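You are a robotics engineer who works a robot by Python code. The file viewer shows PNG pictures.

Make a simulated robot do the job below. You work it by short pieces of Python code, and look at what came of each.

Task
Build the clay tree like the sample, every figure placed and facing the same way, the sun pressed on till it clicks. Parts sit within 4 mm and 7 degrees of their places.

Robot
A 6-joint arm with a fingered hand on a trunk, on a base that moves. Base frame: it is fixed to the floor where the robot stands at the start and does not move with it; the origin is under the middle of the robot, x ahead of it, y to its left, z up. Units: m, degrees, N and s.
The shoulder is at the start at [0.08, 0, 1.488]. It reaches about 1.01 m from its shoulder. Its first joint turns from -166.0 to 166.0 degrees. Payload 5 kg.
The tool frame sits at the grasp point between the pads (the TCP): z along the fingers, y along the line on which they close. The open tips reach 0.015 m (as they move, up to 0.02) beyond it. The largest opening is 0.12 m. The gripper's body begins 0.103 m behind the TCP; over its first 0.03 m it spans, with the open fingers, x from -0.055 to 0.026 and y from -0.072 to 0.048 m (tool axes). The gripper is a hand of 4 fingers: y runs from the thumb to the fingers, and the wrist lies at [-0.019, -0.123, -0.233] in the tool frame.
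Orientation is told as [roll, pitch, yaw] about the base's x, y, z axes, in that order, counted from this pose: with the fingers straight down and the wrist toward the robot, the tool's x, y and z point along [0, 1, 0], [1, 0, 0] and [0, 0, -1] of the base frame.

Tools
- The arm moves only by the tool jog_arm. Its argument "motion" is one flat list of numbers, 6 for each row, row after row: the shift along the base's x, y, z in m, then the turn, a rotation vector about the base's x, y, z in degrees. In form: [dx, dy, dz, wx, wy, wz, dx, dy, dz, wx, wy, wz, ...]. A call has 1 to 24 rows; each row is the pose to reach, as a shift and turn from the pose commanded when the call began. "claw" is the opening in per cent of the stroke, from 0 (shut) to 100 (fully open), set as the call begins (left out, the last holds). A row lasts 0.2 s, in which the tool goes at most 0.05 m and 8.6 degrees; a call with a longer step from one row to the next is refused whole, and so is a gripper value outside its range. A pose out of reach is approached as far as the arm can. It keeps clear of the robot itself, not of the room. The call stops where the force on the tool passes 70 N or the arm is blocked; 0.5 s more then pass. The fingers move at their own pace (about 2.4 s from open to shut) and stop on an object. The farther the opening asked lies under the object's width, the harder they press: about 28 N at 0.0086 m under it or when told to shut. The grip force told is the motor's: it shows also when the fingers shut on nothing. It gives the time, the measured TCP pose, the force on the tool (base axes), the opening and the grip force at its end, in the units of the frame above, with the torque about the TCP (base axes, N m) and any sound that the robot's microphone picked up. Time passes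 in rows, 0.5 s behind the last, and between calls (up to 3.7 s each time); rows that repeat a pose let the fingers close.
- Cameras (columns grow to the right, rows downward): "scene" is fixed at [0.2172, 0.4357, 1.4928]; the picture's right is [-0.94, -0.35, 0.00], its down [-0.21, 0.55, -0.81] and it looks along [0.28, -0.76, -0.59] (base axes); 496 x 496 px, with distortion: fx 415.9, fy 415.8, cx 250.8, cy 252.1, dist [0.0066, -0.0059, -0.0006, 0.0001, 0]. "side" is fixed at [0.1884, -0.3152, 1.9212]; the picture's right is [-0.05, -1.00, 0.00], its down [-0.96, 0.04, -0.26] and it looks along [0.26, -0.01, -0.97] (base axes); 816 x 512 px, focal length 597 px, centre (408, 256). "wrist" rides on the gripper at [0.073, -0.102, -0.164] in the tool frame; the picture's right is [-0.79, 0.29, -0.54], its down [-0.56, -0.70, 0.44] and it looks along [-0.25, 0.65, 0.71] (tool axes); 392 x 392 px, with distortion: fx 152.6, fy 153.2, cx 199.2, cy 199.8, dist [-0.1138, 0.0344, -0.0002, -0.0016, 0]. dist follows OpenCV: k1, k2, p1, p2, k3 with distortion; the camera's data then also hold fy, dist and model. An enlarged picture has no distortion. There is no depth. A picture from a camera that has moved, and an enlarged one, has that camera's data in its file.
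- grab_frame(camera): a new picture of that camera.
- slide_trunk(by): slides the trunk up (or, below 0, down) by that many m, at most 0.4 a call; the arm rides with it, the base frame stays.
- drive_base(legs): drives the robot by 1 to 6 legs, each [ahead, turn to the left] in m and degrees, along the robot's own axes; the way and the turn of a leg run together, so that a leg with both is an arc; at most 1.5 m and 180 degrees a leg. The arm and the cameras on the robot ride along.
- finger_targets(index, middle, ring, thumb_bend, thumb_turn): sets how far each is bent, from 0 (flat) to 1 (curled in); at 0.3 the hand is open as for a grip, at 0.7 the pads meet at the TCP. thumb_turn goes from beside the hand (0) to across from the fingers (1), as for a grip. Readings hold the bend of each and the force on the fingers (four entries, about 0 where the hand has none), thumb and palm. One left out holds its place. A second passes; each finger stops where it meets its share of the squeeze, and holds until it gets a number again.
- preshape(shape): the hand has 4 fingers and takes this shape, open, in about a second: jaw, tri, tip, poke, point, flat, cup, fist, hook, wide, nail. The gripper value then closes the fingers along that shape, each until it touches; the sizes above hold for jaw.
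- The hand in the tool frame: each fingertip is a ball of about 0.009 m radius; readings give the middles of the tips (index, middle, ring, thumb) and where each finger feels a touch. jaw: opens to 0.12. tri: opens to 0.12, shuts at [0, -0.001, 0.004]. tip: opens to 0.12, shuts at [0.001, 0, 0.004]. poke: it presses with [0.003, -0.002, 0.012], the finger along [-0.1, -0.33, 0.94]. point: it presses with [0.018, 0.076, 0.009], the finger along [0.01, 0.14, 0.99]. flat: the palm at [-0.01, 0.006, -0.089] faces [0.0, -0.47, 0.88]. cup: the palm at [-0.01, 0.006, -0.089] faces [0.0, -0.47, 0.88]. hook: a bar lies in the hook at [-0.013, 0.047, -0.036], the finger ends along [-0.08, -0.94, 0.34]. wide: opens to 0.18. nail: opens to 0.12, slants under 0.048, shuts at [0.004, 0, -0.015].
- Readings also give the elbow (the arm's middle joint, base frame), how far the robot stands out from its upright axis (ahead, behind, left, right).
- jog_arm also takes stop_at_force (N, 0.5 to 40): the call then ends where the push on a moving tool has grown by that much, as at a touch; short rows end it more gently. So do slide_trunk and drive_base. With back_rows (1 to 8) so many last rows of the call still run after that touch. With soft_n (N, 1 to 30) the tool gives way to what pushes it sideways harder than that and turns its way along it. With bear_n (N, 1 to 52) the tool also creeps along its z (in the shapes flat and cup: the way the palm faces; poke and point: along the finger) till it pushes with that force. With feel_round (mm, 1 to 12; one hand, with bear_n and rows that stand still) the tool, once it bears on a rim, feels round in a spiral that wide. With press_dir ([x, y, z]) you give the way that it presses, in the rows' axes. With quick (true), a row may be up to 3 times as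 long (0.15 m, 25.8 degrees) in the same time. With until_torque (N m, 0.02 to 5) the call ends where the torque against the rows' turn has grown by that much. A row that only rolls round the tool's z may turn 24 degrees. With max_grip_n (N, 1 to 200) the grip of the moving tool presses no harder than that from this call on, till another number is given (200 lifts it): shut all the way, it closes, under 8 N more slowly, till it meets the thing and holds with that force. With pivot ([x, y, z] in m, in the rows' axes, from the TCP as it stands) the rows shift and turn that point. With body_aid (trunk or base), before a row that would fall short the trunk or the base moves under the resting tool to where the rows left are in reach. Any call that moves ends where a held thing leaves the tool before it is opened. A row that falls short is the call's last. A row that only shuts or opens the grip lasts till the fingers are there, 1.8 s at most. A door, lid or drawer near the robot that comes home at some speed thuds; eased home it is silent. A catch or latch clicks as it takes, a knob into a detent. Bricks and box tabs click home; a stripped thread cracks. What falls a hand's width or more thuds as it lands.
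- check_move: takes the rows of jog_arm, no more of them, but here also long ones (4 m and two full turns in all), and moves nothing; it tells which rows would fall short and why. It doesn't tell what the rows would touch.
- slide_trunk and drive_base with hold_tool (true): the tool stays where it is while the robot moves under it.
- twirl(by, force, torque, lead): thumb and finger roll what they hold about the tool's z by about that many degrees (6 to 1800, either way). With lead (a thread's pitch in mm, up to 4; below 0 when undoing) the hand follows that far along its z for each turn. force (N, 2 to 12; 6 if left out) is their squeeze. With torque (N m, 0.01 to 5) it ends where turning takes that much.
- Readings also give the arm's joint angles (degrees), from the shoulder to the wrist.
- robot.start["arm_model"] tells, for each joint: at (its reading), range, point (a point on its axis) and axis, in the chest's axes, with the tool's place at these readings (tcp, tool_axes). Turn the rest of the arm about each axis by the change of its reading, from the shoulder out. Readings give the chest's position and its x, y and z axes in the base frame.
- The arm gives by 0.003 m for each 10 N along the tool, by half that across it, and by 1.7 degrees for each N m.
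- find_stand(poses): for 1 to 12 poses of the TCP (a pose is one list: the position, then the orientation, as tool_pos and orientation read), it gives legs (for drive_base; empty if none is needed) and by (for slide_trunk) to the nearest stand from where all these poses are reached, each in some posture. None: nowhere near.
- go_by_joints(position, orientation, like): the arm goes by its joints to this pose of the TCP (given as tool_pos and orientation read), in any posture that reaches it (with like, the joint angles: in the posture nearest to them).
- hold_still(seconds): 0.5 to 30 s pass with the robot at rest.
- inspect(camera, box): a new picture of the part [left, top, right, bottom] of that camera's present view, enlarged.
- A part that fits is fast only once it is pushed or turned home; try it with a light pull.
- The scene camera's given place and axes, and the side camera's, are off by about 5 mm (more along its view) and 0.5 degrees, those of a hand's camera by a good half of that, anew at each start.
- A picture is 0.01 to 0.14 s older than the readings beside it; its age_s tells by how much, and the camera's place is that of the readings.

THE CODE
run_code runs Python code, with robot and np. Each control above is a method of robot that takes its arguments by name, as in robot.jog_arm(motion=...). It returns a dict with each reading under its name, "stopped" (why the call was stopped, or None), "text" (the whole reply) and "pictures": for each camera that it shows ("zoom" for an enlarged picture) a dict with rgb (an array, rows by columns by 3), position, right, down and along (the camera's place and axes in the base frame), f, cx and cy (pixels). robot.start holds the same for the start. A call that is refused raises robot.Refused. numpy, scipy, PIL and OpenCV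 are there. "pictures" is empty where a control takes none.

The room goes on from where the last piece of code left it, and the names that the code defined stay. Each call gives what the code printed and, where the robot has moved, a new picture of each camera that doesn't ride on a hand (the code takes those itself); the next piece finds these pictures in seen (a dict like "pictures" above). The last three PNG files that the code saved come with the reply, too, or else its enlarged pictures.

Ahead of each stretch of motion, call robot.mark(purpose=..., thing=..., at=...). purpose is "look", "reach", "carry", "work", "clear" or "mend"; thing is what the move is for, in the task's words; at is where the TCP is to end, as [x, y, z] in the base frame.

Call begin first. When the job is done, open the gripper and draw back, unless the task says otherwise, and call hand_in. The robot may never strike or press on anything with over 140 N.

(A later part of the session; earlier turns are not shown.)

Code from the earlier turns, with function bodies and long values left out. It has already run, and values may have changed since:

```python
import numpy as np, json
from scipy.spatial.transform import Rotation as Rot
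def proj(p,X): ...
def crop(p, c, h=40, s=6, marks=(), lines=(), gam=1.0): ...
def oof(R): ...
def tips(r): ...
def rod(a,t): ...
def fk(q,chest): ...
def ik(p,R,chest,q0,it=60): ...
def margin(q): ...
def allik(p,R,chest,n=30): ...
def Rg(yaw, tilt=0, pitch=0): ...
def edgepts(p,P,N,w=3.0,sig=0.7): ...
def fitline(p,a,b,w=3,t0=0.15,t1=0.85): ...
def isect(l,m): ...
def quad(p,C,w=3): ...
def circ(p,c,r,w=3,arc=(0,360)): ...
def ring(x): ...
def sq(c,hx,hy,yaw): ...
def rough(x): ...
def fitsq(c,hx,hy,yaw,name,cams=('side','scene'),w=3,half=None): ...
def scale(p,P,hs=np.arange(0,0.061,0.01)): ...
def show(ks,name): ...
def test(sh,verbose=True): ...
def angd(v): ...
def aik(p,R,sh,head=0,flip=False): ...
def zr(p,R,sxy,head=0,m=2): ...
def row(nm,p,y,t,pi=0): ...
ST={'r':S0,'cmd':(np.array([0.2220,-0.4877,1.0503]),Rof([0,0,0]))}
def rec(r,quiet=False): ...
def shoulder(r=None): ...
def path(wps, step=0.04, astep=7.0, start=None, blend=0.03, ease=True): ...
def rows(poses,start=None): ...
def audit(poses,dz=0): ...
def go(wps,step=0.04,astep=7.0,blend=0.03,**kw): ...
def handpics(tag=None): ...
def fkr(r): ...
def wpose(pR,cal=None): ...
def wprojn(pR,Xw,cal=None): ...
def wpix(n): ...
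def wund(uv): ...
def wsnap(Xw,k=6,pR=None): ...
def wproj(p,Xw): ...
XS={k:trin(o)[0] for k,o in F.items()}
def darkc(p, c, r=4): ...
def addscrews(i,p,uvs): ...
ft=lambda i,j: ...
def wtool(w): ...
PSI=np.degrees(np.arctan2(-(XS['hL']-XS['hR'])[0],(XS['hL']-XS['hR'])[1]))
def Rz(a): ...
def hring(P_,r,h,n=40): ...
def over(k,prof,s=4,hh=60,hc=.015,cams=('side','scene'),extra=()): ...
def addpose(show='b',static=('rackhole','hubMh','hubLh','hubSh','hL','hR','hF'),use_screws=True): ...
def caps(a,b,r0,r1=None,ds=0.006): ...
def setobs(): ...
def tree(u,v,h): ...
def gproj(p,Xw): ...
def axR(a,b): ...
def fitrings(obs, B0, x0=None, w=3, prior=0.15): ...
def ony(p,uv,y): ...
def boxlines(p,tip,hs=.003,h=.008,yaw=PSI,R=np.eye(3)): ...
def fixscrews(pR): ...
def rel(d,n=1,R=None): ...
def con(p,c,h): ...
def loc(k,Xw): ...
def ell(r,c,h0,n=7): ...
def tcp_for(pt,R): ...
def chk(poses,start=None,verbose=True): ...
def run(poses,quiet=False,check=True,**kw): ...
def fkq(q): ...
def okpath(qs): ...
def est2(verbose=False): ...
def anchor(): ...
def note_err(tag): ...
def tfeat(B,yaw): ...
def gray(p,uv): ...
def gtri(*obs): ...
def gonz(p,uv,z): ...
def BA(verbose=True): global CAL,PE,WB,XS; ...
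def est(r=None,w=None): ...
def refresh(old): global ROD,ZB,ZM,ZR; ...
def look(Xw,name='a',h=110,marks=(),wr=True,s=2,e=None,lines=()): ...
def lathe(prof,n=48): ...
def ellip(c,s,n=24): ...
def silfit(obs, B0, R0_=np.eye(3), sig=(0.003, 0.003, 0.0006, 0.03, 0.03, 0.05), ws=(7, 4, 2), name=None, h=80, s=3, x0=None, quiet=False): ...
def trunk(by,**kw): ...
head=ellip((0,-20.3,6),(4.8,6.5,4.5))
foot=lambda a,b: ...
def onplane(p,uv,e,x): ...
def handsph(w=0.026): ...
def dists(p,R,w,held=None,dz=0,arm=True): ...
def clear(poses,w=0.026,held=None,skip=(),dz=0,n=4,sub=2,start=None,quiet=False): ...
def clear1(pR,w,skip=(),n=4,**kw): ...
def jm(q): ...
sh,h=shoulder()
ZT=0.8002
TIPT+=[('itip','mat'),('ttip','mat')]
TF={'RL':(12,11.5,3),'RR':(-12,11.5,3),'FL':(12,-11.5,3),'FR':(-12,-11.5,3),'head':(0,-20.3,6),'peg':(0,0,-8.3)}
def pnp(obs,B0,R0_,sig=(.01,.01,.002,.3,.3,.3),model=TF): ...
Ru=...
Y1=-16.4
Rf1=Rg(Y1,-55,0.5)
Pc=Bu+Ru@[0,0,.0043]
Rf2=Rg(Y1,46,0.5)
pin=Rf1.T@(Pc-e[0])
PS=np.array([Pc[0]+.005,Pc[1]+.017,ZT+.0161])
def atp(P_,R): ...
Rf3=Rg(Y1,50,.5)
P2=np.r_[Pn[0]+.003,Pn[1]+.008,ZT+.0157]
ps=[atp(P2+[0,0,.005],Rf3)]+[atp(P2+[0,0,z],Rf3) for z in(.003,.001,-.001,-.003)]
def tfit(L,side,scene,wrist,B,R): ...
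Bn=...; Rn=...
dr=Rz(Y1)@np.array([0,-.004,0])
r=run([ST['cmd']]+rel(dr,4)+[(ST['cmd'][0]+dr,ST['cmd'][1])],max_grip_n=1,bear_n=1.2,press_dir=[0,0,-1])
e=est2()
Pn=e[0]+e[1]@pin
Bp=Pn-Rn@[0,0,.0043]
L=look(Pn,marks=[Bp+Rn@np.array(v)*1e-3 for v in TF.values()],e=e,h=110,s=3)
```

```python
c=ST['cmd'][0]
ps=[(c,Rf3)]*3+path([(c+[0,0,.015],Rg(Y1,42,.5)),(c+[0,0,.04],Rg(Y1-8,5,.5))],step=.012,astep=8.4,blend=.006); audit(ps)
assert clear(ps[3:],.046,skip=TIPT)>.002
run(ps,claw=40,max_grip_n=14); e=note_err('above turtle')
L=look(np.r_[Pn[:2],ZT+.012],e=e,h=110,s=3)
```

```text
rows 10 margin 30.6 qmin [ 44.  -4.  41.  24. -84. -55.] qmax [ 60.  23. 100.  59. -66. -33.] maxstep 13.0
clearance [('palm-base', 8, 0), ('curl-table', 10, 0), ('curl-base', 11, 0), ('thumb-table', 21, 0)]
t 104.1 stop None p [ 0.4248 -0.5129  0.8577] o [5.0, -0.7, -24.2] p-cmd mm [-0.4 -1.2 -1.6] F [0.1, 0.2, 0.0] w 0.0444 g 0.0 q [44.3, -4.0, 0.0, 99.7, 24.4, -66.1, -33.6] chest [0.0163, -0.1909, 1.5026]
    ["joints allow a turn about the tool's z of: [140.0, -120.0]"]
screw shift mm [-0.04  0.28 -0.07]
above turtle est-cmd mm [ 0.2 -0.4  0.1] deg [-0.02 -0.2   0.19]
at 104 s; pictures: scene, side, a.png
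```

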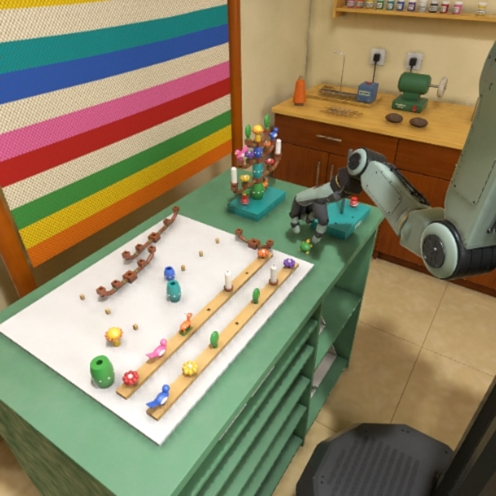

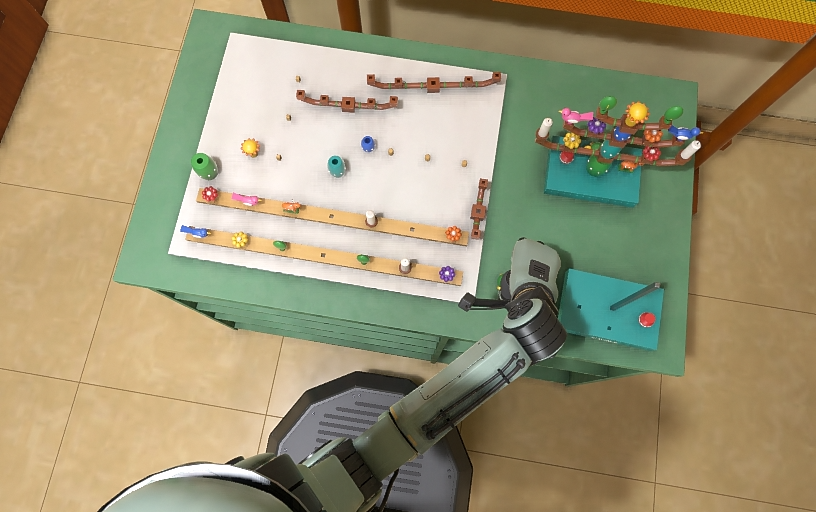

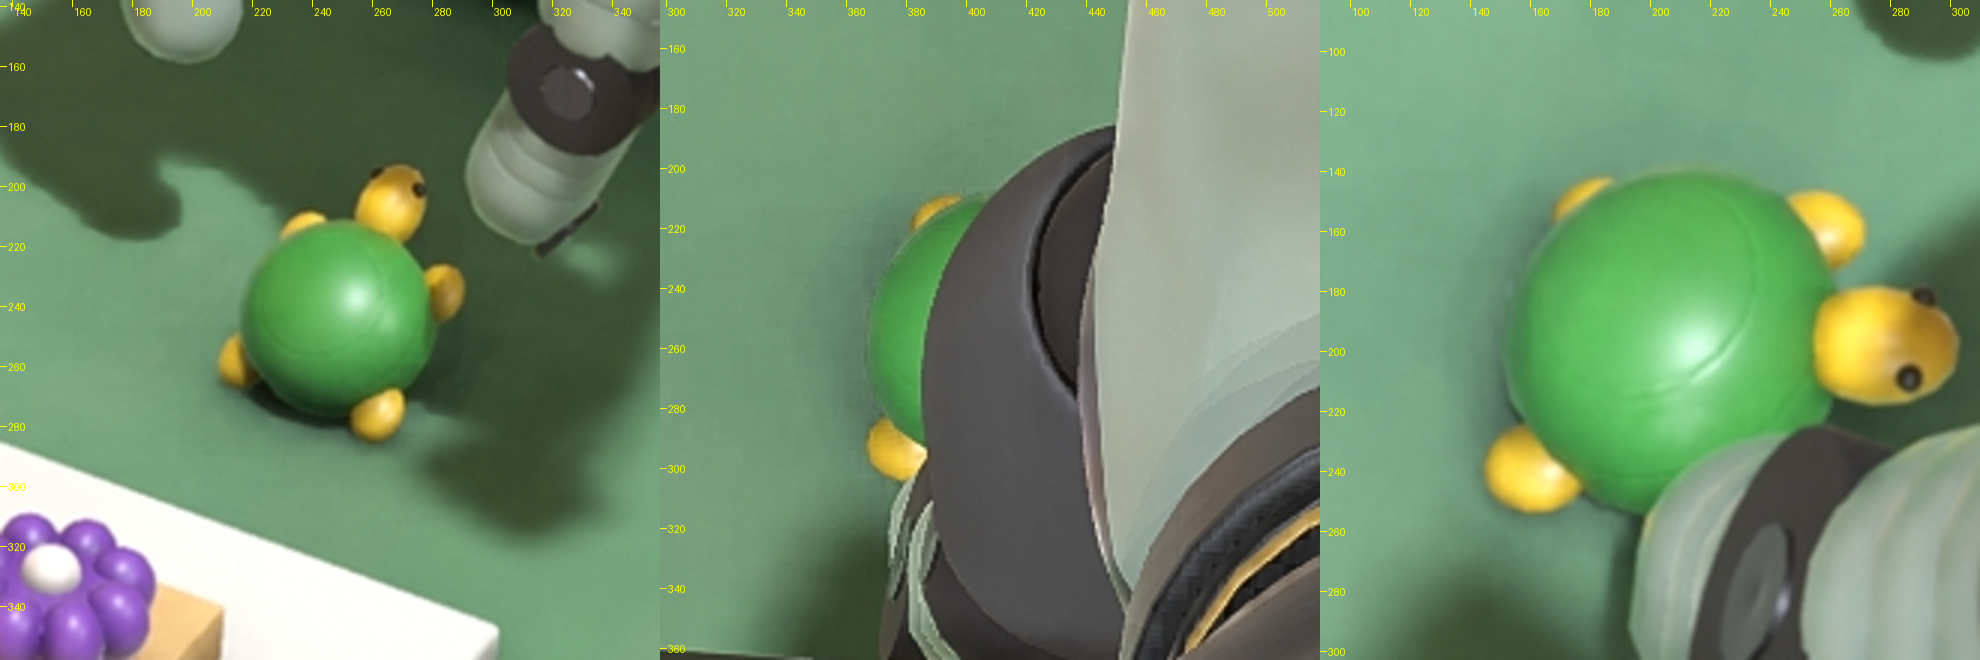

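```python
Rn0=Rz(Y1)@Rot.from_euler('x',-37,degrees=True).as_matrix()
Bn,Rn=tfit(L,{'RR':(379.5,293)},{'head':(266,206),'FR':(282,235.5),'RR':(262,276),'RL':(216.5,258),'FL':(238,216)},{'head':(277,198),'FL':(256,160),'RR':(160.5,238.5),'RL':(183,155)},np.r_[Pn[:2]+[0,-.008],ZT+.008],Rn0)
print('lowest',[(k,round((Bn+Rn@np.array(v)*1e-3)[2]-ZT,4)) for k,v in TF.items()])
FEET=np.concatenate([np.c_[np.array([[12*a,11.5*b+d,3] for d in(-1,0,1)])*1e-3,np.full(3,.0035)] for a in(1,-1) for b in(1,-1)])
for al in(14,17,20):
  for t in(25,33):
    Rr=Rg(-al,t,0.5); pr=tcp_for([0,0,.009],Rr); H=handsph(.025)
    fd=[(np.linalg.norm((pr+H[k][:,:3]@Rr.T)[:,None]-FEET[None,:,:3],axis=2)-H[k][:,3][:,None]-FEET[None,:,3]).min() for k in('itip','ttip')]
    print(al,t,'feet',np.round(fd,4)*1e3)
    R=Rz(PSI-2)@Rr; p=XS['hF']+Rz(PSI-2)@pr+[0,0,.002]; print('  place',round(jm(aik(p,R,shoulder()[0],h))),end=' '); clear1((p,R),.026,n=5); print('  open ',end=' '); clear1((p,R),.034,n=2,skip=('base',))
    R=Rn@Rr; p=Bn+Rn@pr; print('  pick',oof(R).round(),round(jm(aik(p,R,shoulder()[0],h))),end=' '); clear1((p,R),.044)
```

```text
res [ 0.5 -0.9  0.9  0.   0.8 -1.9 -0.7  1.3  0.2  1.   0.1 -0.3  0.2 -0.1  0.5 -0.5 -0.6  0.  -1.6  0.4]
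origin [ 0.4234 -0.5126  0.8088] theta 139.0 x axis [ 0.9671 -0.2539  0.0181]
lowest [('RL', np.float64(0.0036)), ('RR', np.float64(0.0031)), ('FL', np.float64(0.0186)), ('FR', np.float64(0.0182)), ('head', np.float64(0.0264)), ('peg', np.float64(0.0023))]
14 25 feet [-0.3 -1. ]
  place 39 clearance [('curl-potP', 1, 0), ('itip-base', 2, 0), ('ttip-base', 2, 0), ('index-rod', 2, 0), ('itip-rod', 3, 0)]
  open  clearance [('itip-rod', 0, 0), ('curl-potP', 1, 0)]
  pick [-15. -11. -25.] 3 clearance [('ttip-table', 1, 0), ('itip-table', 12, 0), ('thumb-table', 17, 0), ('thumb-mat', 27, 0)]
14 33 feet [-0.2 -1. ]
  place 31 clearance [('curl-potP', -4, 0), ('itip-base', 2, 0), ('ttip-base', 2, 0), ('itip-rod', 3, 0), ('index-rod', 5, 0)]
  open  clearance [('curl-potP', -4, 0), ('itip-rod', 0, 0)]
  pick [ -7. -11. -25.] 4 clearance [('ttip-table', 1, 0), ('itip-table', 12, 0), ('thumb-table', 18, 0), ('thumb-mat', 30, 0)]
17 25 feet [-0.9 -1.6]
  place 38 clearance [('itip-base', 2, 0), ('ttip-base', 2, 0), ('curl-potP', 3, 0), ('itip-rod', 4, 0), ('index-rod', 4, 0)]
  open  clearance [('itip-rod', 1, 0), ('curl-potP', 3, 0)]
  pick [-14. -13. -28.] 2 clearance [('ttip-table', 0, 0), ('itip-table', 13, 0), ('thumb-table', 16, 0), ('thumb-mat', 25, 0)]
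17 33 feet [-0.9 -1.7]
  place 35 clearance [('curl-potP', -2, 0), ('itip-base', 2, 0), ('ttip-base', 2, 0), ('itip-rod', 4, 0), ('index-rod', 7, 0)]
  open  clearance [('curl-potP', -2, 0), ('itip-rod', 1, 0)]
  pick [ -6. -13. -28.] 3 clearance [('ttip-table', 0, 0), ('itip-table', 13, 0), ('thumb-table', 16, 0), ('thumb-mat', 28, 0)]
20 25 feet [-1.6 -2.3]
  place 36 clearance [('itip-base', 2, 0), ('ttip-base', 2, 0), ('itip-rod', 5, 0), ('curl-potP', 5, 0), ('index-rod', 6, 0)]
  open  clearance [('itip-rod', 3, 0), ('curl-potP', 5, 0)]
  pick [-14. -14. -30.] 1 clearance [('ttip-table', -1, 0), ('itip-table', 14, 0), ('thumb-table', 14, 0), ('thumb-mat', 23, 0)]
20 33 feet [-1.5 -2.3]
  place 38 clearance [('curl-potP', 1, 0), ('ttip-base', 2, 0), ('itip-base', 2, 0), ('itip-rod', 5, 0), ('index-rod', 8, 0)]
  open  clearance [('curl-potP', 1, 0), ('itip-rod', 2, 0)]
  pick [ -6. -14. -30.] 2 clearance [('ttip-table', -1, 0), ('itip-table', 14, 0), ('thumb-table', 15, 0), ('thumb-mat', 25, 0)]
at 104 s; pictures: none, as the robot has not moved
```

```python
Rr=Rg(-14,25,-0.5); pr=tcp_for([0,0,.0097],Rr); Rk=Rn@Rr; g=Bn+Rn@pr; print(oof(Rk),g)
ST['cmd']=(e[0],ST['cmd'][1]); ap=-Rk[:,2]
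ps=path([(g+ap*.018,Rk)],step=.02,astep=7); audit(ps+[(g,Rk)]); clear(ps+[(g,Rk)],.04)
robot.mark(purpose='mend',thing='turtle',at=g.tolist())
run(ps,claw=35); e=note_err('regrasp hover'); ST['cmd']=(e[0],Rk)
run(path([(g+ap*.01,Rk),(g,Rk)],step=.004,ease=False,blend=0),stop_at_force=2.5); e=note_err('regrasp'); print((e[0]-g)*1e3)
T=e[0]+np.array(ST['r']['fingertips'])@e[1].T; print((T[[0,3]]-Bn)@Rn*1e3)
L=look(Bn+[0,0,.005],marks=[T[0],T[3]]+[Bn+Rn@np.array(v)*1e-3 for v in TF.values()],e=e,h=110,s=3)
```

```text
[-14.8714  -9.6562 -25.5383] [ 0.4259 -0.5061  0.8206]
rows 6 margin 44.9 qmin [ 32. -14.  98.   2. -63. -33.] qmax [ 43.  -5. 102.  22. -36. -22.] maxstep 7.0
clearance [('ttip-table', 2, 5), ('itip-table', 11, 5), ('thumb-table', 19, 5), ('thumb-mat', 28, 5)]
t 105.5 stop None p [ 0.425 -0.5    0.837] o [-14.7, -9.6, -25.6] p-cmd mm [-0.2  0.7 -0.7] F [-1.1, 0.2, 0.3] w 0.0434 g 0.0 q [31.5, -14.0, 0.0, 101.5, 1.7, -38.9, -21.8] chest [0.0154, -0.1905, 1.5028]
    ["joints allow a turn about the tool's z of: [170.0, -160.0]"]
screw shift mm [ 0.02 -0.04  0.01]
regrasp hover est-cmd mm [-0.9  1.3 -0.2] deg [ 0.15 -0.02 -0.04]
t 107.3 stop stopped in row 5: the force on the tool changed by as much as was asked; the commanded pose now lies on the row's line, as far along as the tool got p [ 0.427  -0.5079  0.8215] o [-14.6, -9.5, -25.6] p-cmd mm [0. 0. 0.] F [-0.6, -0.9, -1.0] w 0.0433 g 0.0 q [32.2, -12.7, 0.0, 97.9, 2.8, -36.7, -23.1] chest [0.0155, -0.1908, 1.5028]
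    ['touch: [-, -, -, [0.0043, -0.0367, 0.016]]', "joints allow a turn about the tool's z of: [0.0, -160.0]", "stopped in row 5: the force on the tool changed by as much as was asked; the commanded pose now lies on the row's line, as far along as the tool got"]
screw shift mm [0.15 0.08 0.02]
regrasp est-cmd mm [0.1 1.4 1. ] deg [-0.02 -0.03 -0.01]
[ 1.1982 -0.4283  1.8747]
[[ 32.137   -9.4378  10.5468]
 [-27.8403   4.6114  11.1042]]
at 107 s; pictures: scene, side, a.png
```

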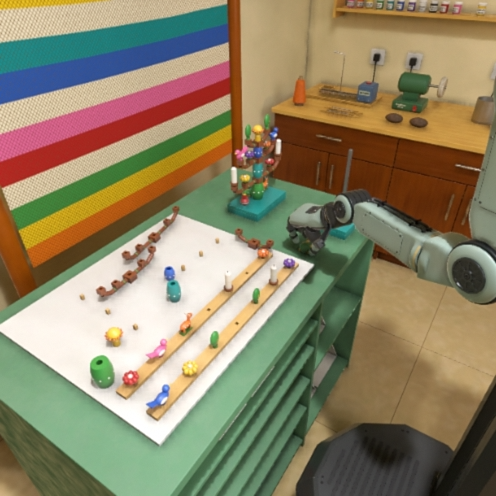

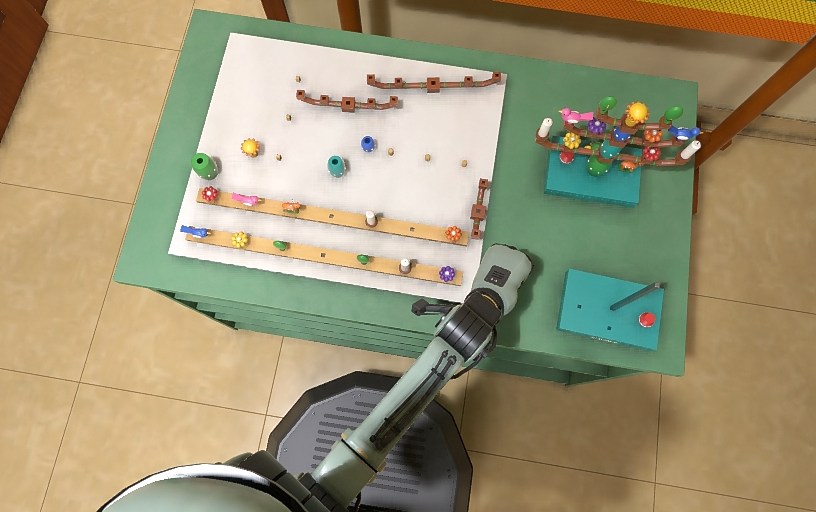

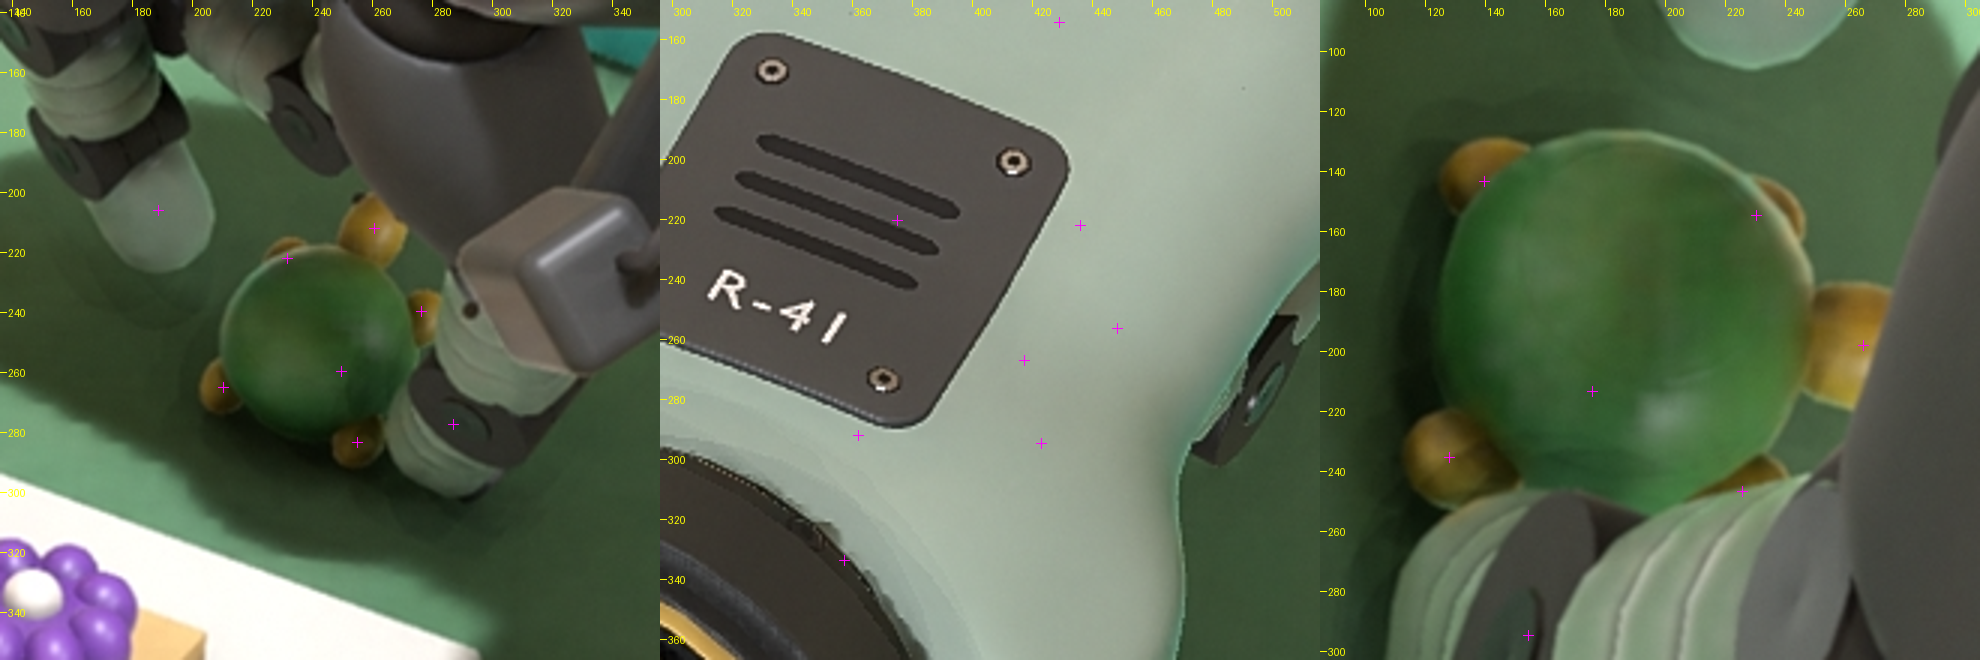

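```python
c=e[0]; th=T[3]; ax=np.cross([0,0,1],Rk[:,1]); ax/=np.linalg.norm(ax)
dR=Rot.from_rotvec(ax*np.radians(2.0)).as_matrix(); Rk2=dR@Rk; c2=th+dR@(c-th)+Rk[:,1]*(-.0005)+[0,0,-.0002]; print((c2-c)*1e3,oof(Rk2))
ST['cmd']=(c,Rk)
r=run([(c2,Rk2)]*2+[(c2-[0,0,.0006],Rk2)]*4,claw=0,max_grip_n=14); print(r['fingertips'],r['finger forces'])
e=est2(True); T=e[0]+np.array(ST['r']['fingertips'])@e[1].T; print((T[[0,3]]-Bn)@Rn*1e3)
L=look(Bn+[0,0,.005],marks=[T[0],T[3]]+[Bn+Rn@np.array(v)*1e-3 for v in TF.values()],e=e,h=110,s=3)
```

```text
[-0.1846  0.0882 -1.3419] [-14.8714  -7.6562 -25.5383]
t 109.0 stop None p [ 0.4272 -0.5069  0.8193] o [-15.0, -7.8, -25.6] p-cmd mm [ 0.3 -0.4 -1.2] F [0.3, 0.1, 0.1] w 0.0275 g 13.9 q [31.7, -12.0, 0.0, 97.8, 1.1, -38.9, -22.1] chest [0.0156, -0.1909, 1.5028]
    ['mean force: [0.05, 0.05, 0.2]', 'touch: [[0.0011, 0.0159, 0.0052], -, -, [0.0002, -0.0136, 0.0031]]', "joints allow a turn about the tool's z of: [170.0, -160.0]"]
[[0.0013, 0.022, 0.0037], [-0.0104, -0.005, -0.0618], [-0.032, -0.0082, -0.0714], [0.0005, -0.0202, 0.0029]] [12.3, 0.0, 0.1, 0.0, 12.4, 0.1]
screw shift mm [-0.17 -0.32  0.02]
[[ 23.9413  -5.3445   9.6083]
 [-17.4389   2.8141  11.4067]]
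at 109 s; pictures: scene, side, a.png
```

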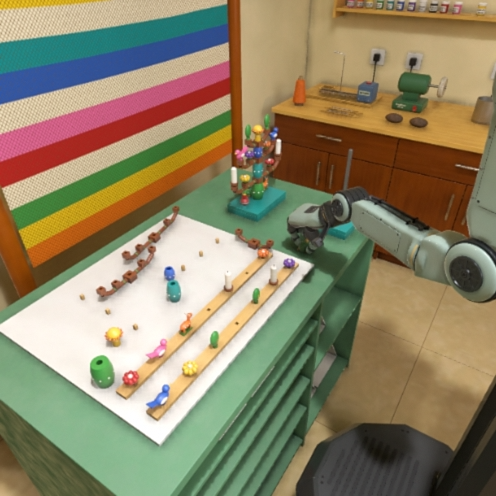

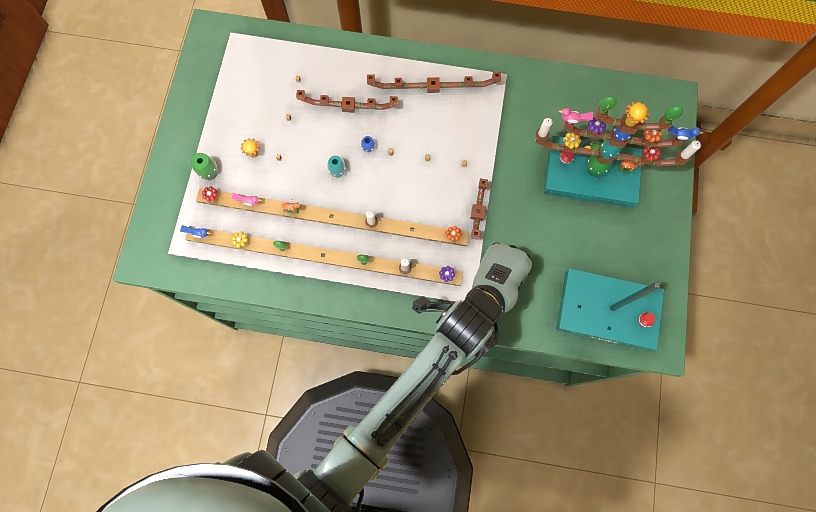

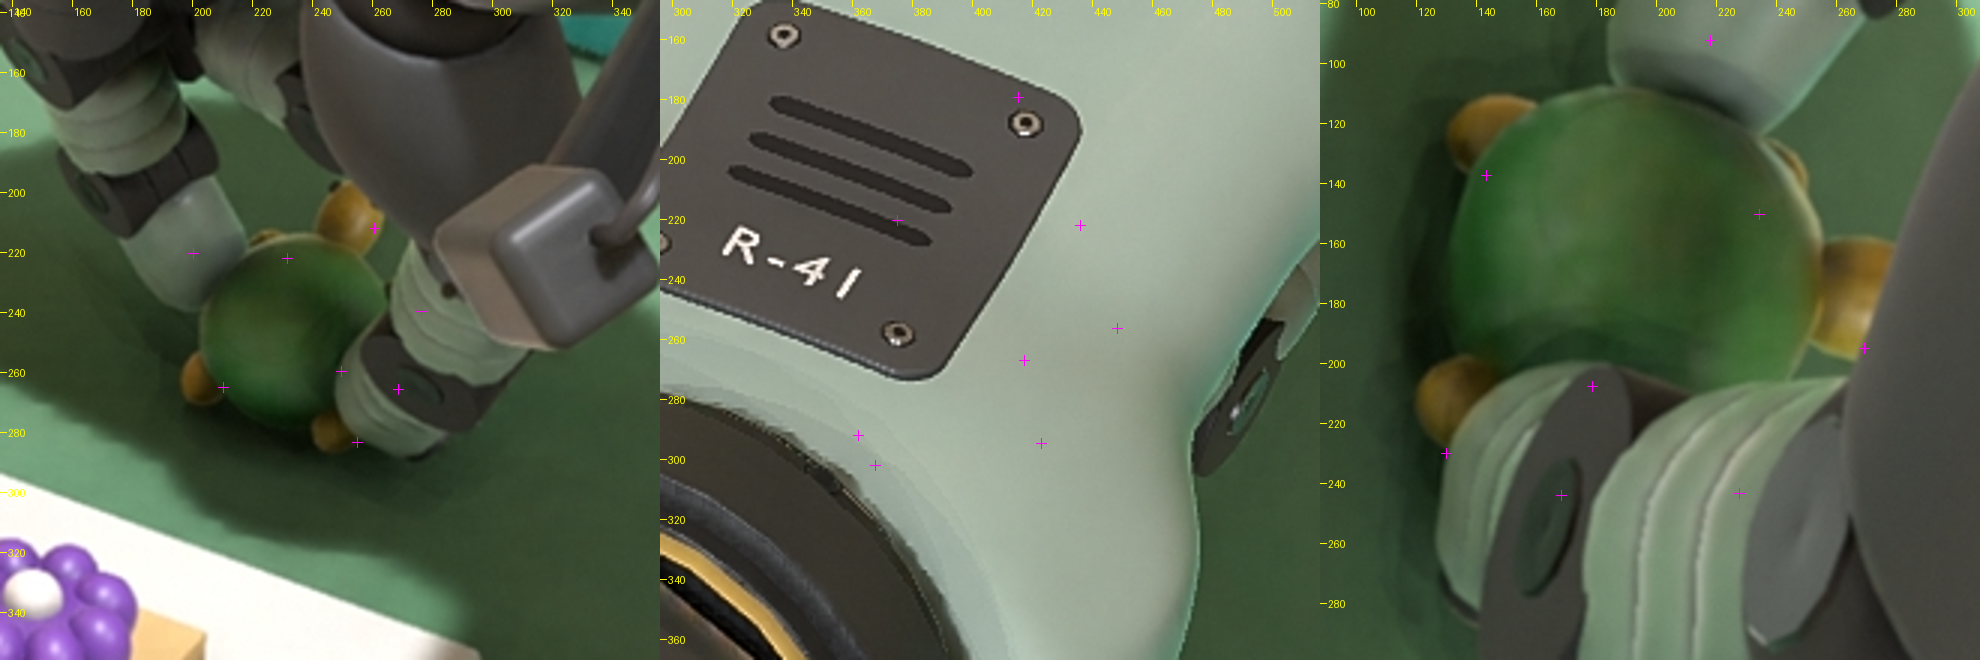

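```python
Bg=Bn+Rn@np.array([.0037,-.0006,0]); OFF=e[1].T@(Bg-e[0]); ROFF=e[1].T@Rn; ST['cmd']=(e[0],Rk2)
def hold_at(B,Robj): R=Robj@ROFF.T; return (np.array(B)-R@OFF,R)
Ro=Rz(PSI-3)
ps=path([(e[0]+[0,0,.02],Rk2)],step=.01,ease=False)
ps+=path([hold_at(tree(.13,-.055,.035),Rz(PSI-3)@Rot.from_euler('x',-20,degrees=True).as_matrix()),hold_at(tree(.04,-.10,.035),Ro),hold_at(tree(-.003,-.085,.033),Ro),hold_at(tree(-.003,-.05,.028),Ro)],start=ps[-1],step=.03,blend=.015)
audit(ps); hd=caps(OFF+ROFF@[0,0,.006],OFF+ROFF@[0,-.008,.006],.016); assert clear(ps[2:],.026,held=hd,start=ps[1])>.006
robot.mark(purpose='carry',thing='turtle',at=hold_at(XS['hF'],Ro)[0].tolist())
run(ps); e=note_err('turtle before hole'); print(ST['r']['finger forces'])
Bh=e[0]+e[1]@OFF; Rh=e[1]@ROFF
L=look(Bh+[0,0,.005],marks=[Bh+Rh@np.array(v)*1e-3 for v in TF.values()],e=e,h=100,s=3)
```

```text
rows 13 margin 26.4 qmin [ 32. -12.  63.   1. -89. -50.] qmax [ 76.  23. 105.  42. -41. -22.] maxstep 10.0
clearance [('index-rod', 13, 10), ('itip-rod', 15, 10), ('held-base', 18, 10), ('held-table', 20, 0)]
t 112.1 stop None p [ 0.3094 -0.6952  0.8702] o [24.9, 1.8, -30.6] p-cmd mm [-0.3 -1.8 -1.2] F [0.0, 0.1, 0.0] w 0.026 g 14.2 q [72.7, 23.2, 0.0, 62.3, 42.2, -82.3, -49.3] chest [0.016, -0.1897, 1.5011]
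    ['touch: [[0.0009, 0.0156, 0.0047], -, -, [-0.0001, -0.0132, 0.0041]]', "joints allow a turn about the tool's z of: [150.0, -30.0]"]
screw shift mm [ 0.47 -0.76  0.4 ]
turtle before hole est-cmd mm [ 0.8 -1.8 -0.7] deg [-0.06 -0.13  0.14]
[11.6, 0.1, 0.0, 0.0, 11.8, 0.0]
at 112 s; pictures: scene, side, a.png
```

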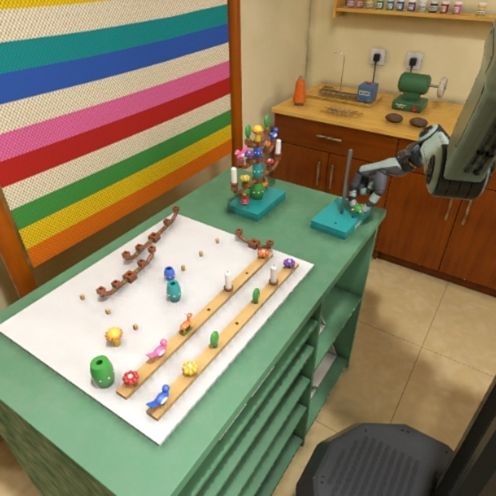

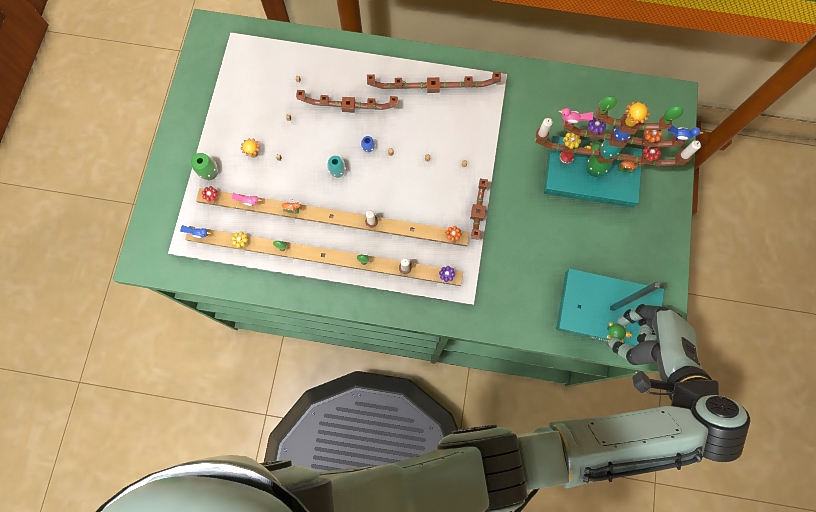

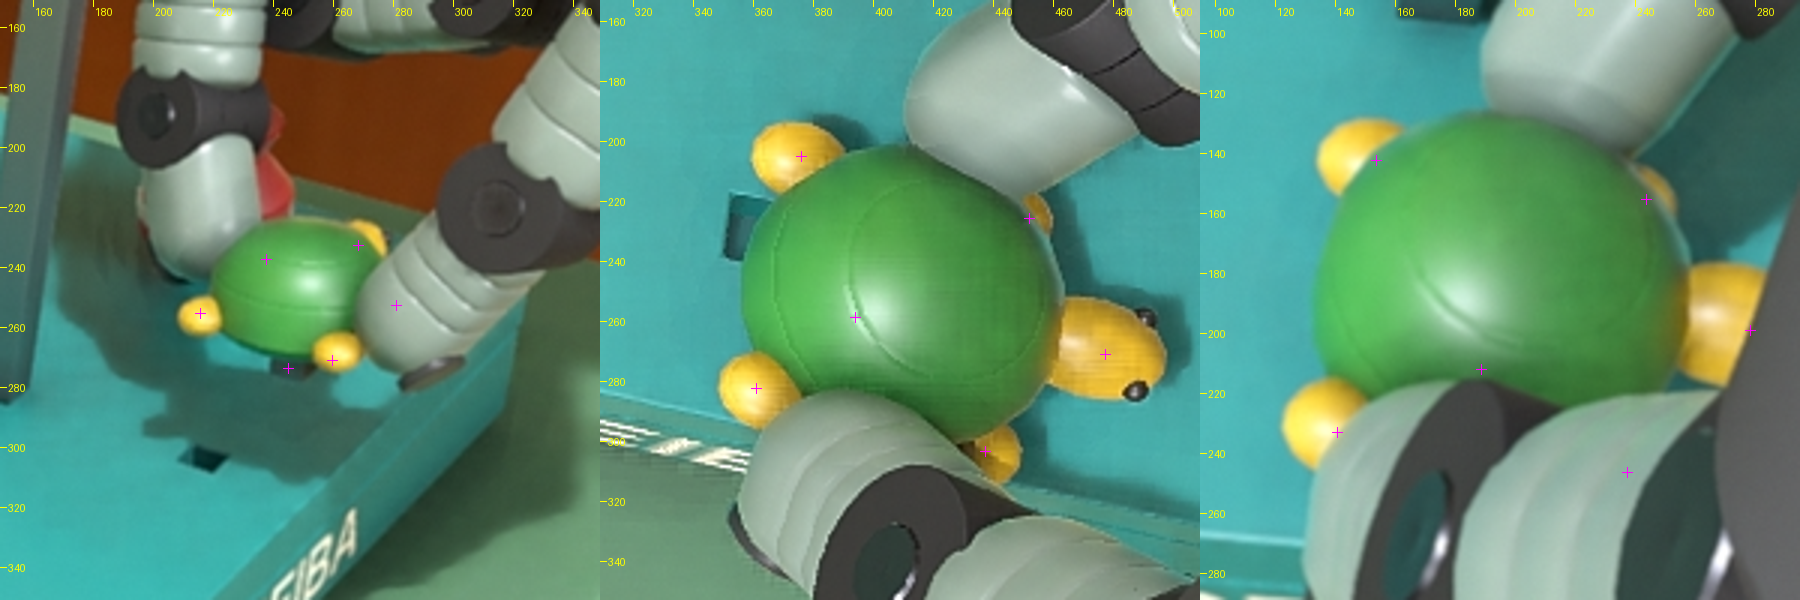

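```python
B1,R1=tfit(L,{'RL':(374.5,205.5),'RR':(362,283),'head':(476.5,269)},{'RL':(215.5,256),'RR':(261.5,268),'peg':(246.3,272.3)},{'RL':(149,141),'RR':(137,230)},Bh,Rh)
print(Rot.from_matrix(R1).as_euler('xyz',degrees=True))
a,b,w_=L['side'],L['scene'],L['wrist']
shell=np.r_[lathe([(13,0),(15.0,2.2),(15.0,9.7),(10,16.3)],24),ellip((0,0,7),(14.9,14.9,11.2))]; shell=shell[shell[:,2]>=0]
B2,R2=silfit([(a,shell,[(150,220),(240,280),(-35,-5),(25,70)]),(a,head,[(-110,110)]),(a,foot(1,1),[(130,330)]),(a,foot(-1,1),[(90,280)]),(a,foot(-1,-1),[(-20,100)]),(b,shell,[(-130,-70),(100,135)]),(b,foot(1,1),[(60,280)]),(b,foot(-1,1),[(20,160)]),(w_,shell,[(150,200),(230,275),(-25,-10)]),(w_,foot(1,1),[(130,300)]),(w_,foot(-1,1),[(130,280)])],B1,R1,sig=(.002,.002,.002,.06,.06,.06),ws=(4,3,2),name='a')
print(B2,Rot.from_matrix(R2).as_euler('xyz',degrees=True),'tip',(B2+R2@[0,0,-.0085]-XS['hF'])*1e3,(B1+R1@[0,0,-.0085]-XS['hF'])*1e3)
tp=B2+R2@[0,0,-.0075]; c=proj(b,tp); crop(con(b,c,20),c,20,12,lines=boxlines(b,tp,yaw=0,R=R2)).save('b.png')
```

```text
res [-1.1 -0.1 -0.4 -0.5  0.1  0.   0.6 -1.  -0.7 -0.2  0.1  0.2  0.5  0.5  1.2  0.4]
origin [ 0.3128 -0.6923  0.859 ] theta 176.7 x axis [ 0.9557 -0.2891 -0.0555]
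[  1.0217   3.184  -16.8293]
shift mm [ 0.08 -0.51 -1.78] rot [ 3.9 -1.2  0.5] res [-0.2, -0.2, 0.1, 0.0, 2.1, 0.5, 0.3, 0.8, -0.0, 0.0, -0.9]
[ 0.3129 -0.6928  0.8572] [  5.1474   3.113  -16.1206] tip [-11.6672  -0.5314  18.5831] [-11.9272  -0.5998  20.3309]
at 112 s; pictures: a.png, b.png
```

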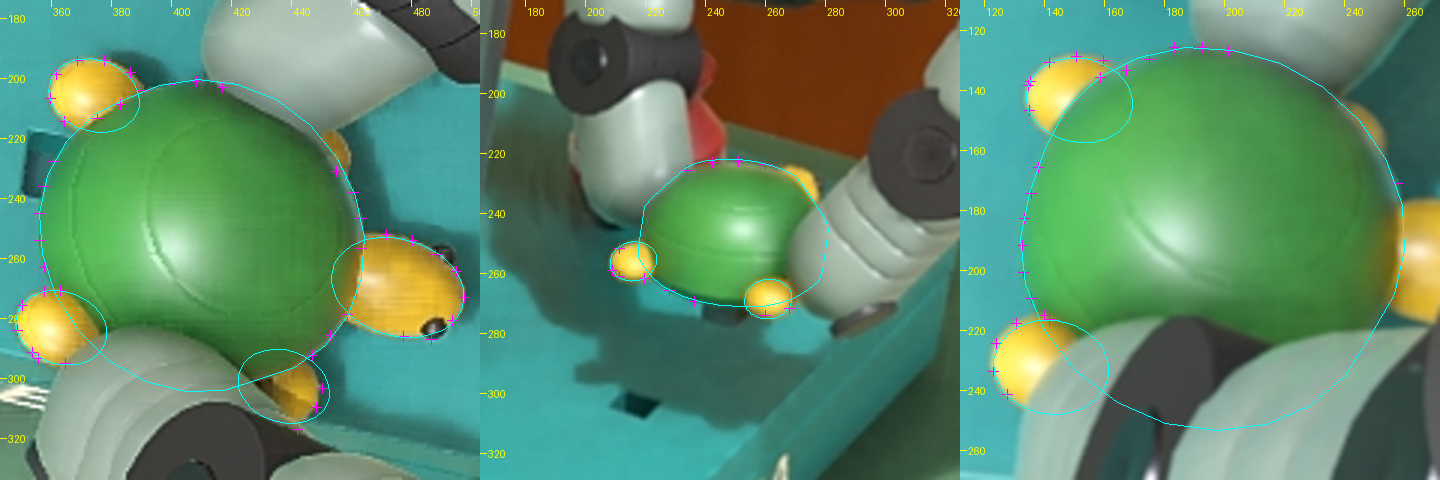

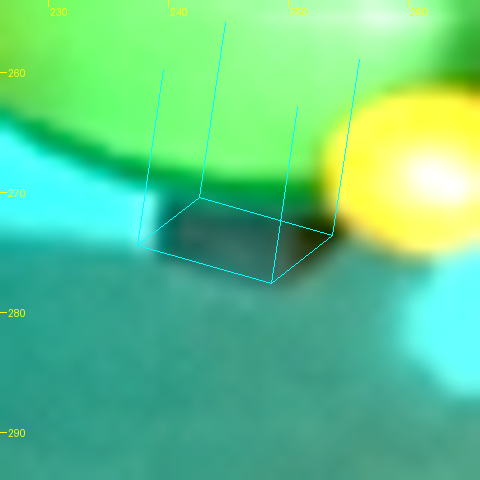

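```python
Rh=Rot.from_euler('xyz',[3,3.1,-16.5],degrees=True).as_matrix(); tipw=XS['hF']+np.array([-.0120,-.00055,.0193]); Bh=tipw-Rh@[0,0,-.0085]
OFF=e[1].T@(Bh-e[0]); ROFF=e[1].T@Rh; ST['cmd']=e
tg=hold_at(XS['hF']+[0,0,.0085+.0035],Ro); fin=hold_at(XS['hF'],Ro); print(oof(tg[1]))
clear1(fin,.026,n=7); clear1(fin,.033,n=7)
ps=path([(tg[0]+[-.002,0,.006],tg[1]),tg],step=.008,astep=3,ease=False,blend=.003); audit(ps)
run(ps); e=note_err('turtle hover'); Bh=e[0]+e[1]@OFF; Rh=e[1]@ROFF; print('tip',(Bh+Rh@[0,0,-.0085]-XS['hF'])*1e3)
L=look(Bh+[0,0,.005],name='c',e=e,h=100,s=3); a,b,w_=L['side'],L['scene'],L['wrist']
B2,R2=silfit([(a,shell,[(150,220),(240,280),(-35,-5),(25,70)]),(a,head,[(-110,110)]),(a,foot(1,1),[(130,330)]),(a,foot(-1,1),[(90,280)]),(b,shell,[(-130,-70),(100,135)]),(b,foot(1,1),[(60,280)]),(b,foot(-1,1),[(20,160)])],Bh,Rh,sig=(.002,.002,.0007,.02,.02,.03),ws=(5,3,2),name='a')
print('tip',(B2+R2@[0,0,-.0085]-XS['hF'])*1e3)
tp=B2+R2@[0,0,-.0075]; c=proj(b,tp); crop(con(b,c,20),c,20,12,lines=boxlines(b,tp,yaw=0,R=R2,h=.002)+boxlines(b,XS['hF'],.0035,0)).save('b.png')
```

```text
[ 22.7402  -1.9677 -32.1171]
clearance [('ttip-base', 0, 0), ('itip-base', 0, 0), ('index-rod', 4, 0), ('curl-potP', 4, 0), ('itip-rod', 5, 0), ('index-base', 18, 0), ('palm-rod', 22, 0)]
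clearance [('itip-base', 0, 0), ('ttip-base', 2, 0), ('index-rod', 3, 0), ('itip-rod', 3, 0), ('curl-potP', 4, 0), ('index-base', 18, 0), ('index-potP', 21, 0)]
rows 3 margin 34.9 qmin [ 72.  21.  63.  43. -80. -52.] qmax [ 73.  22.  64.  44. -77. -50.] maxstep 2.0
t 113.2 stop None p [ 0.3189 -0.6927  0.8539] o [22.5, -1.8, -32.4] p-cmd mm [-2.8  0.5 -1.1] F [0.3, 0.6, 0.2] w 0.026 g 13.8 q [72.2, 20.2, 0.0, 63.7, 44.2, -76.7, -51.6] chest [0.016, -0.1898, 1.5011]
    ['touch: [[0.0009, 0.0159, 0.0049], -, -, [0.0001, -0.0133, 0.0036]]', "joints allow a turn about the tool's z of: [150.0, -30.0]"]
screw shift mm [ 0.27 -0.3   0.16]
turtle hover est-cmd mm [-1.9  1.1 -0.5] deg [-0.09  0.25 -0.28]
tip [-1.9947  1.012   2.9797]
shift mm [ 0.34 -0.36 -0.58] rot [ 1.9 -0.6  0.3] res [0.1, 0.1, -0.1, -0.1, 1.0, 0.2, 0.1]
tip [-1.5681  0.9372  2.4022]
at 113 s; pictures: scene, side, c.png, a.png, b.png
```

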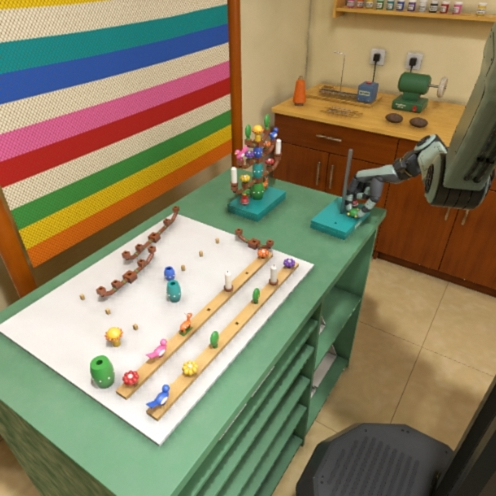

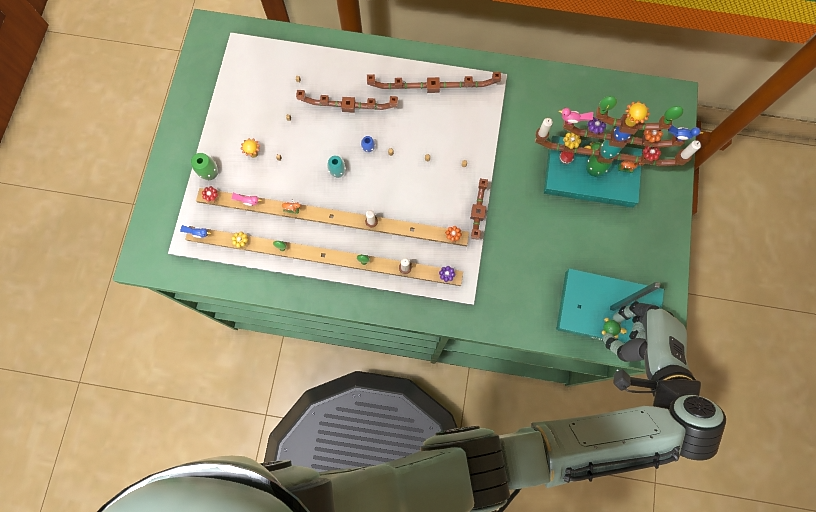

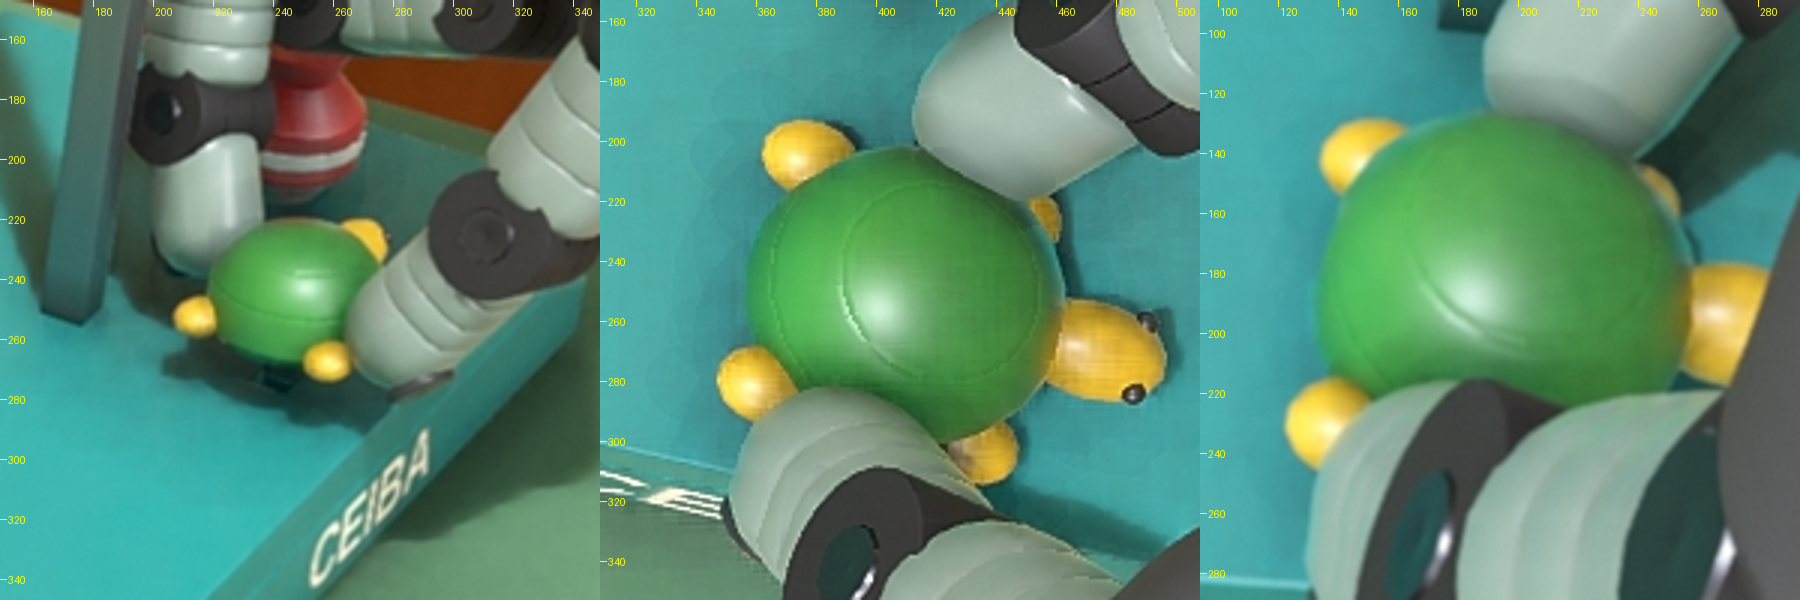

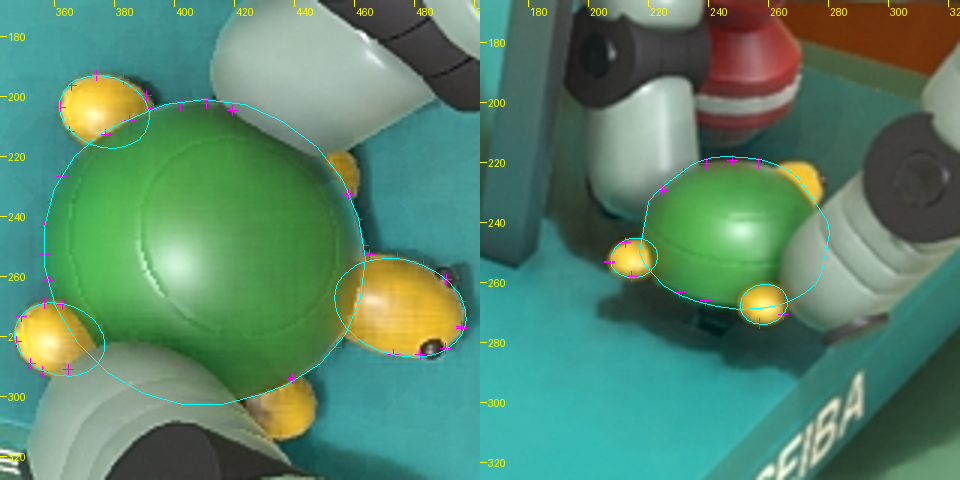

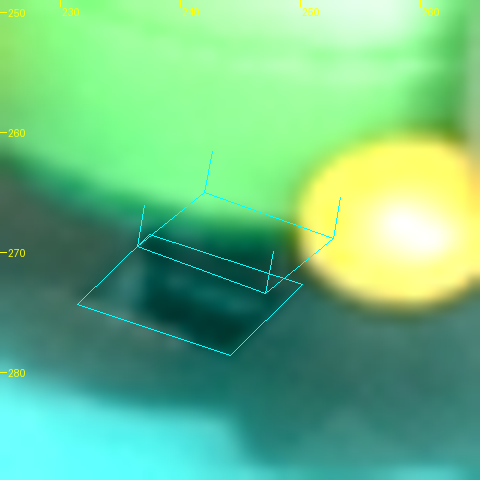

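```python
def trim(target,tol=.0006,n=2):
    # bring the measured TCP onto target (x, y) by small relative steps
    for i in range(n+1):
        e=est2(); d=np.array(target)-e[0]; print('  trim err mm',(-d*1e3).round(1))
        if np.hypot(*d[:2])<tol or i==n: break
        run(rel([d[0],d[1],0]),quiet=True,check=False)
    ST['cmd']=(e[0],ST['cmd'][1]); return e
def insert(depth,f=4,step=.002,**kw):
    e0=est2(); n=int(np.ceil(depth/step)); r=run(rel([0,0,-depth],n),stop_at_force=f,**kw); e=est2(); print('went mm',((e[0]-e0[0])*1e3).round(1)); return e
e=trim(e[0]+[.0018,-.00095,0])
e=insert(.013)
Bh=e[0]+e[1]@OFF; print('origin-hole',(Bh-XS['hF'])*1e3)
L=look(XS['hF']+[0,0,.008],e=e,h=100,s=3,marks=tfeat(XS['hF'],PSI))
```

```text
trim err mm [-1.8  1.  -0. ]
  trim err mm [0.2 0.6 0.1]
  trim err mm [ 0.8 -0.7 -0.5]
t 116.4 stop stopped in row 7: the force on the tool changed by as much as was asked; the commanded pose now lies on the row's line, as far along as the tool got p [ 0.322  -0.6936  0.8441] o [22.5, -1.9, -32.4] p-cmd mm [0. 0. 0.] F [-0.6, 0.5, -0.2] w 0.0261 g 13.9 q [72.0, 20.8, 0.0, 61.0, 44.6, -75.1, -53.0] chest [0.0157, -0.1892, 1.5011]
    ['touch: [[0.0001, 0.0158, 0.0068], -, -, [-0.0001, -0.0125, 0.0042]]', "joints allow a turn about the tool's z of: [150.0, -30.0]", "stopped in row 7: the force on the tool changed by as much as was asked; the commanded pose now lies on the row's line, as far along as the tool got"]
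went mm [-0.4  0.6 -9.2]
origin-hole [0.2534 0.0194 1.7653]
at 116 s; pictures: scene, side, a.png
```

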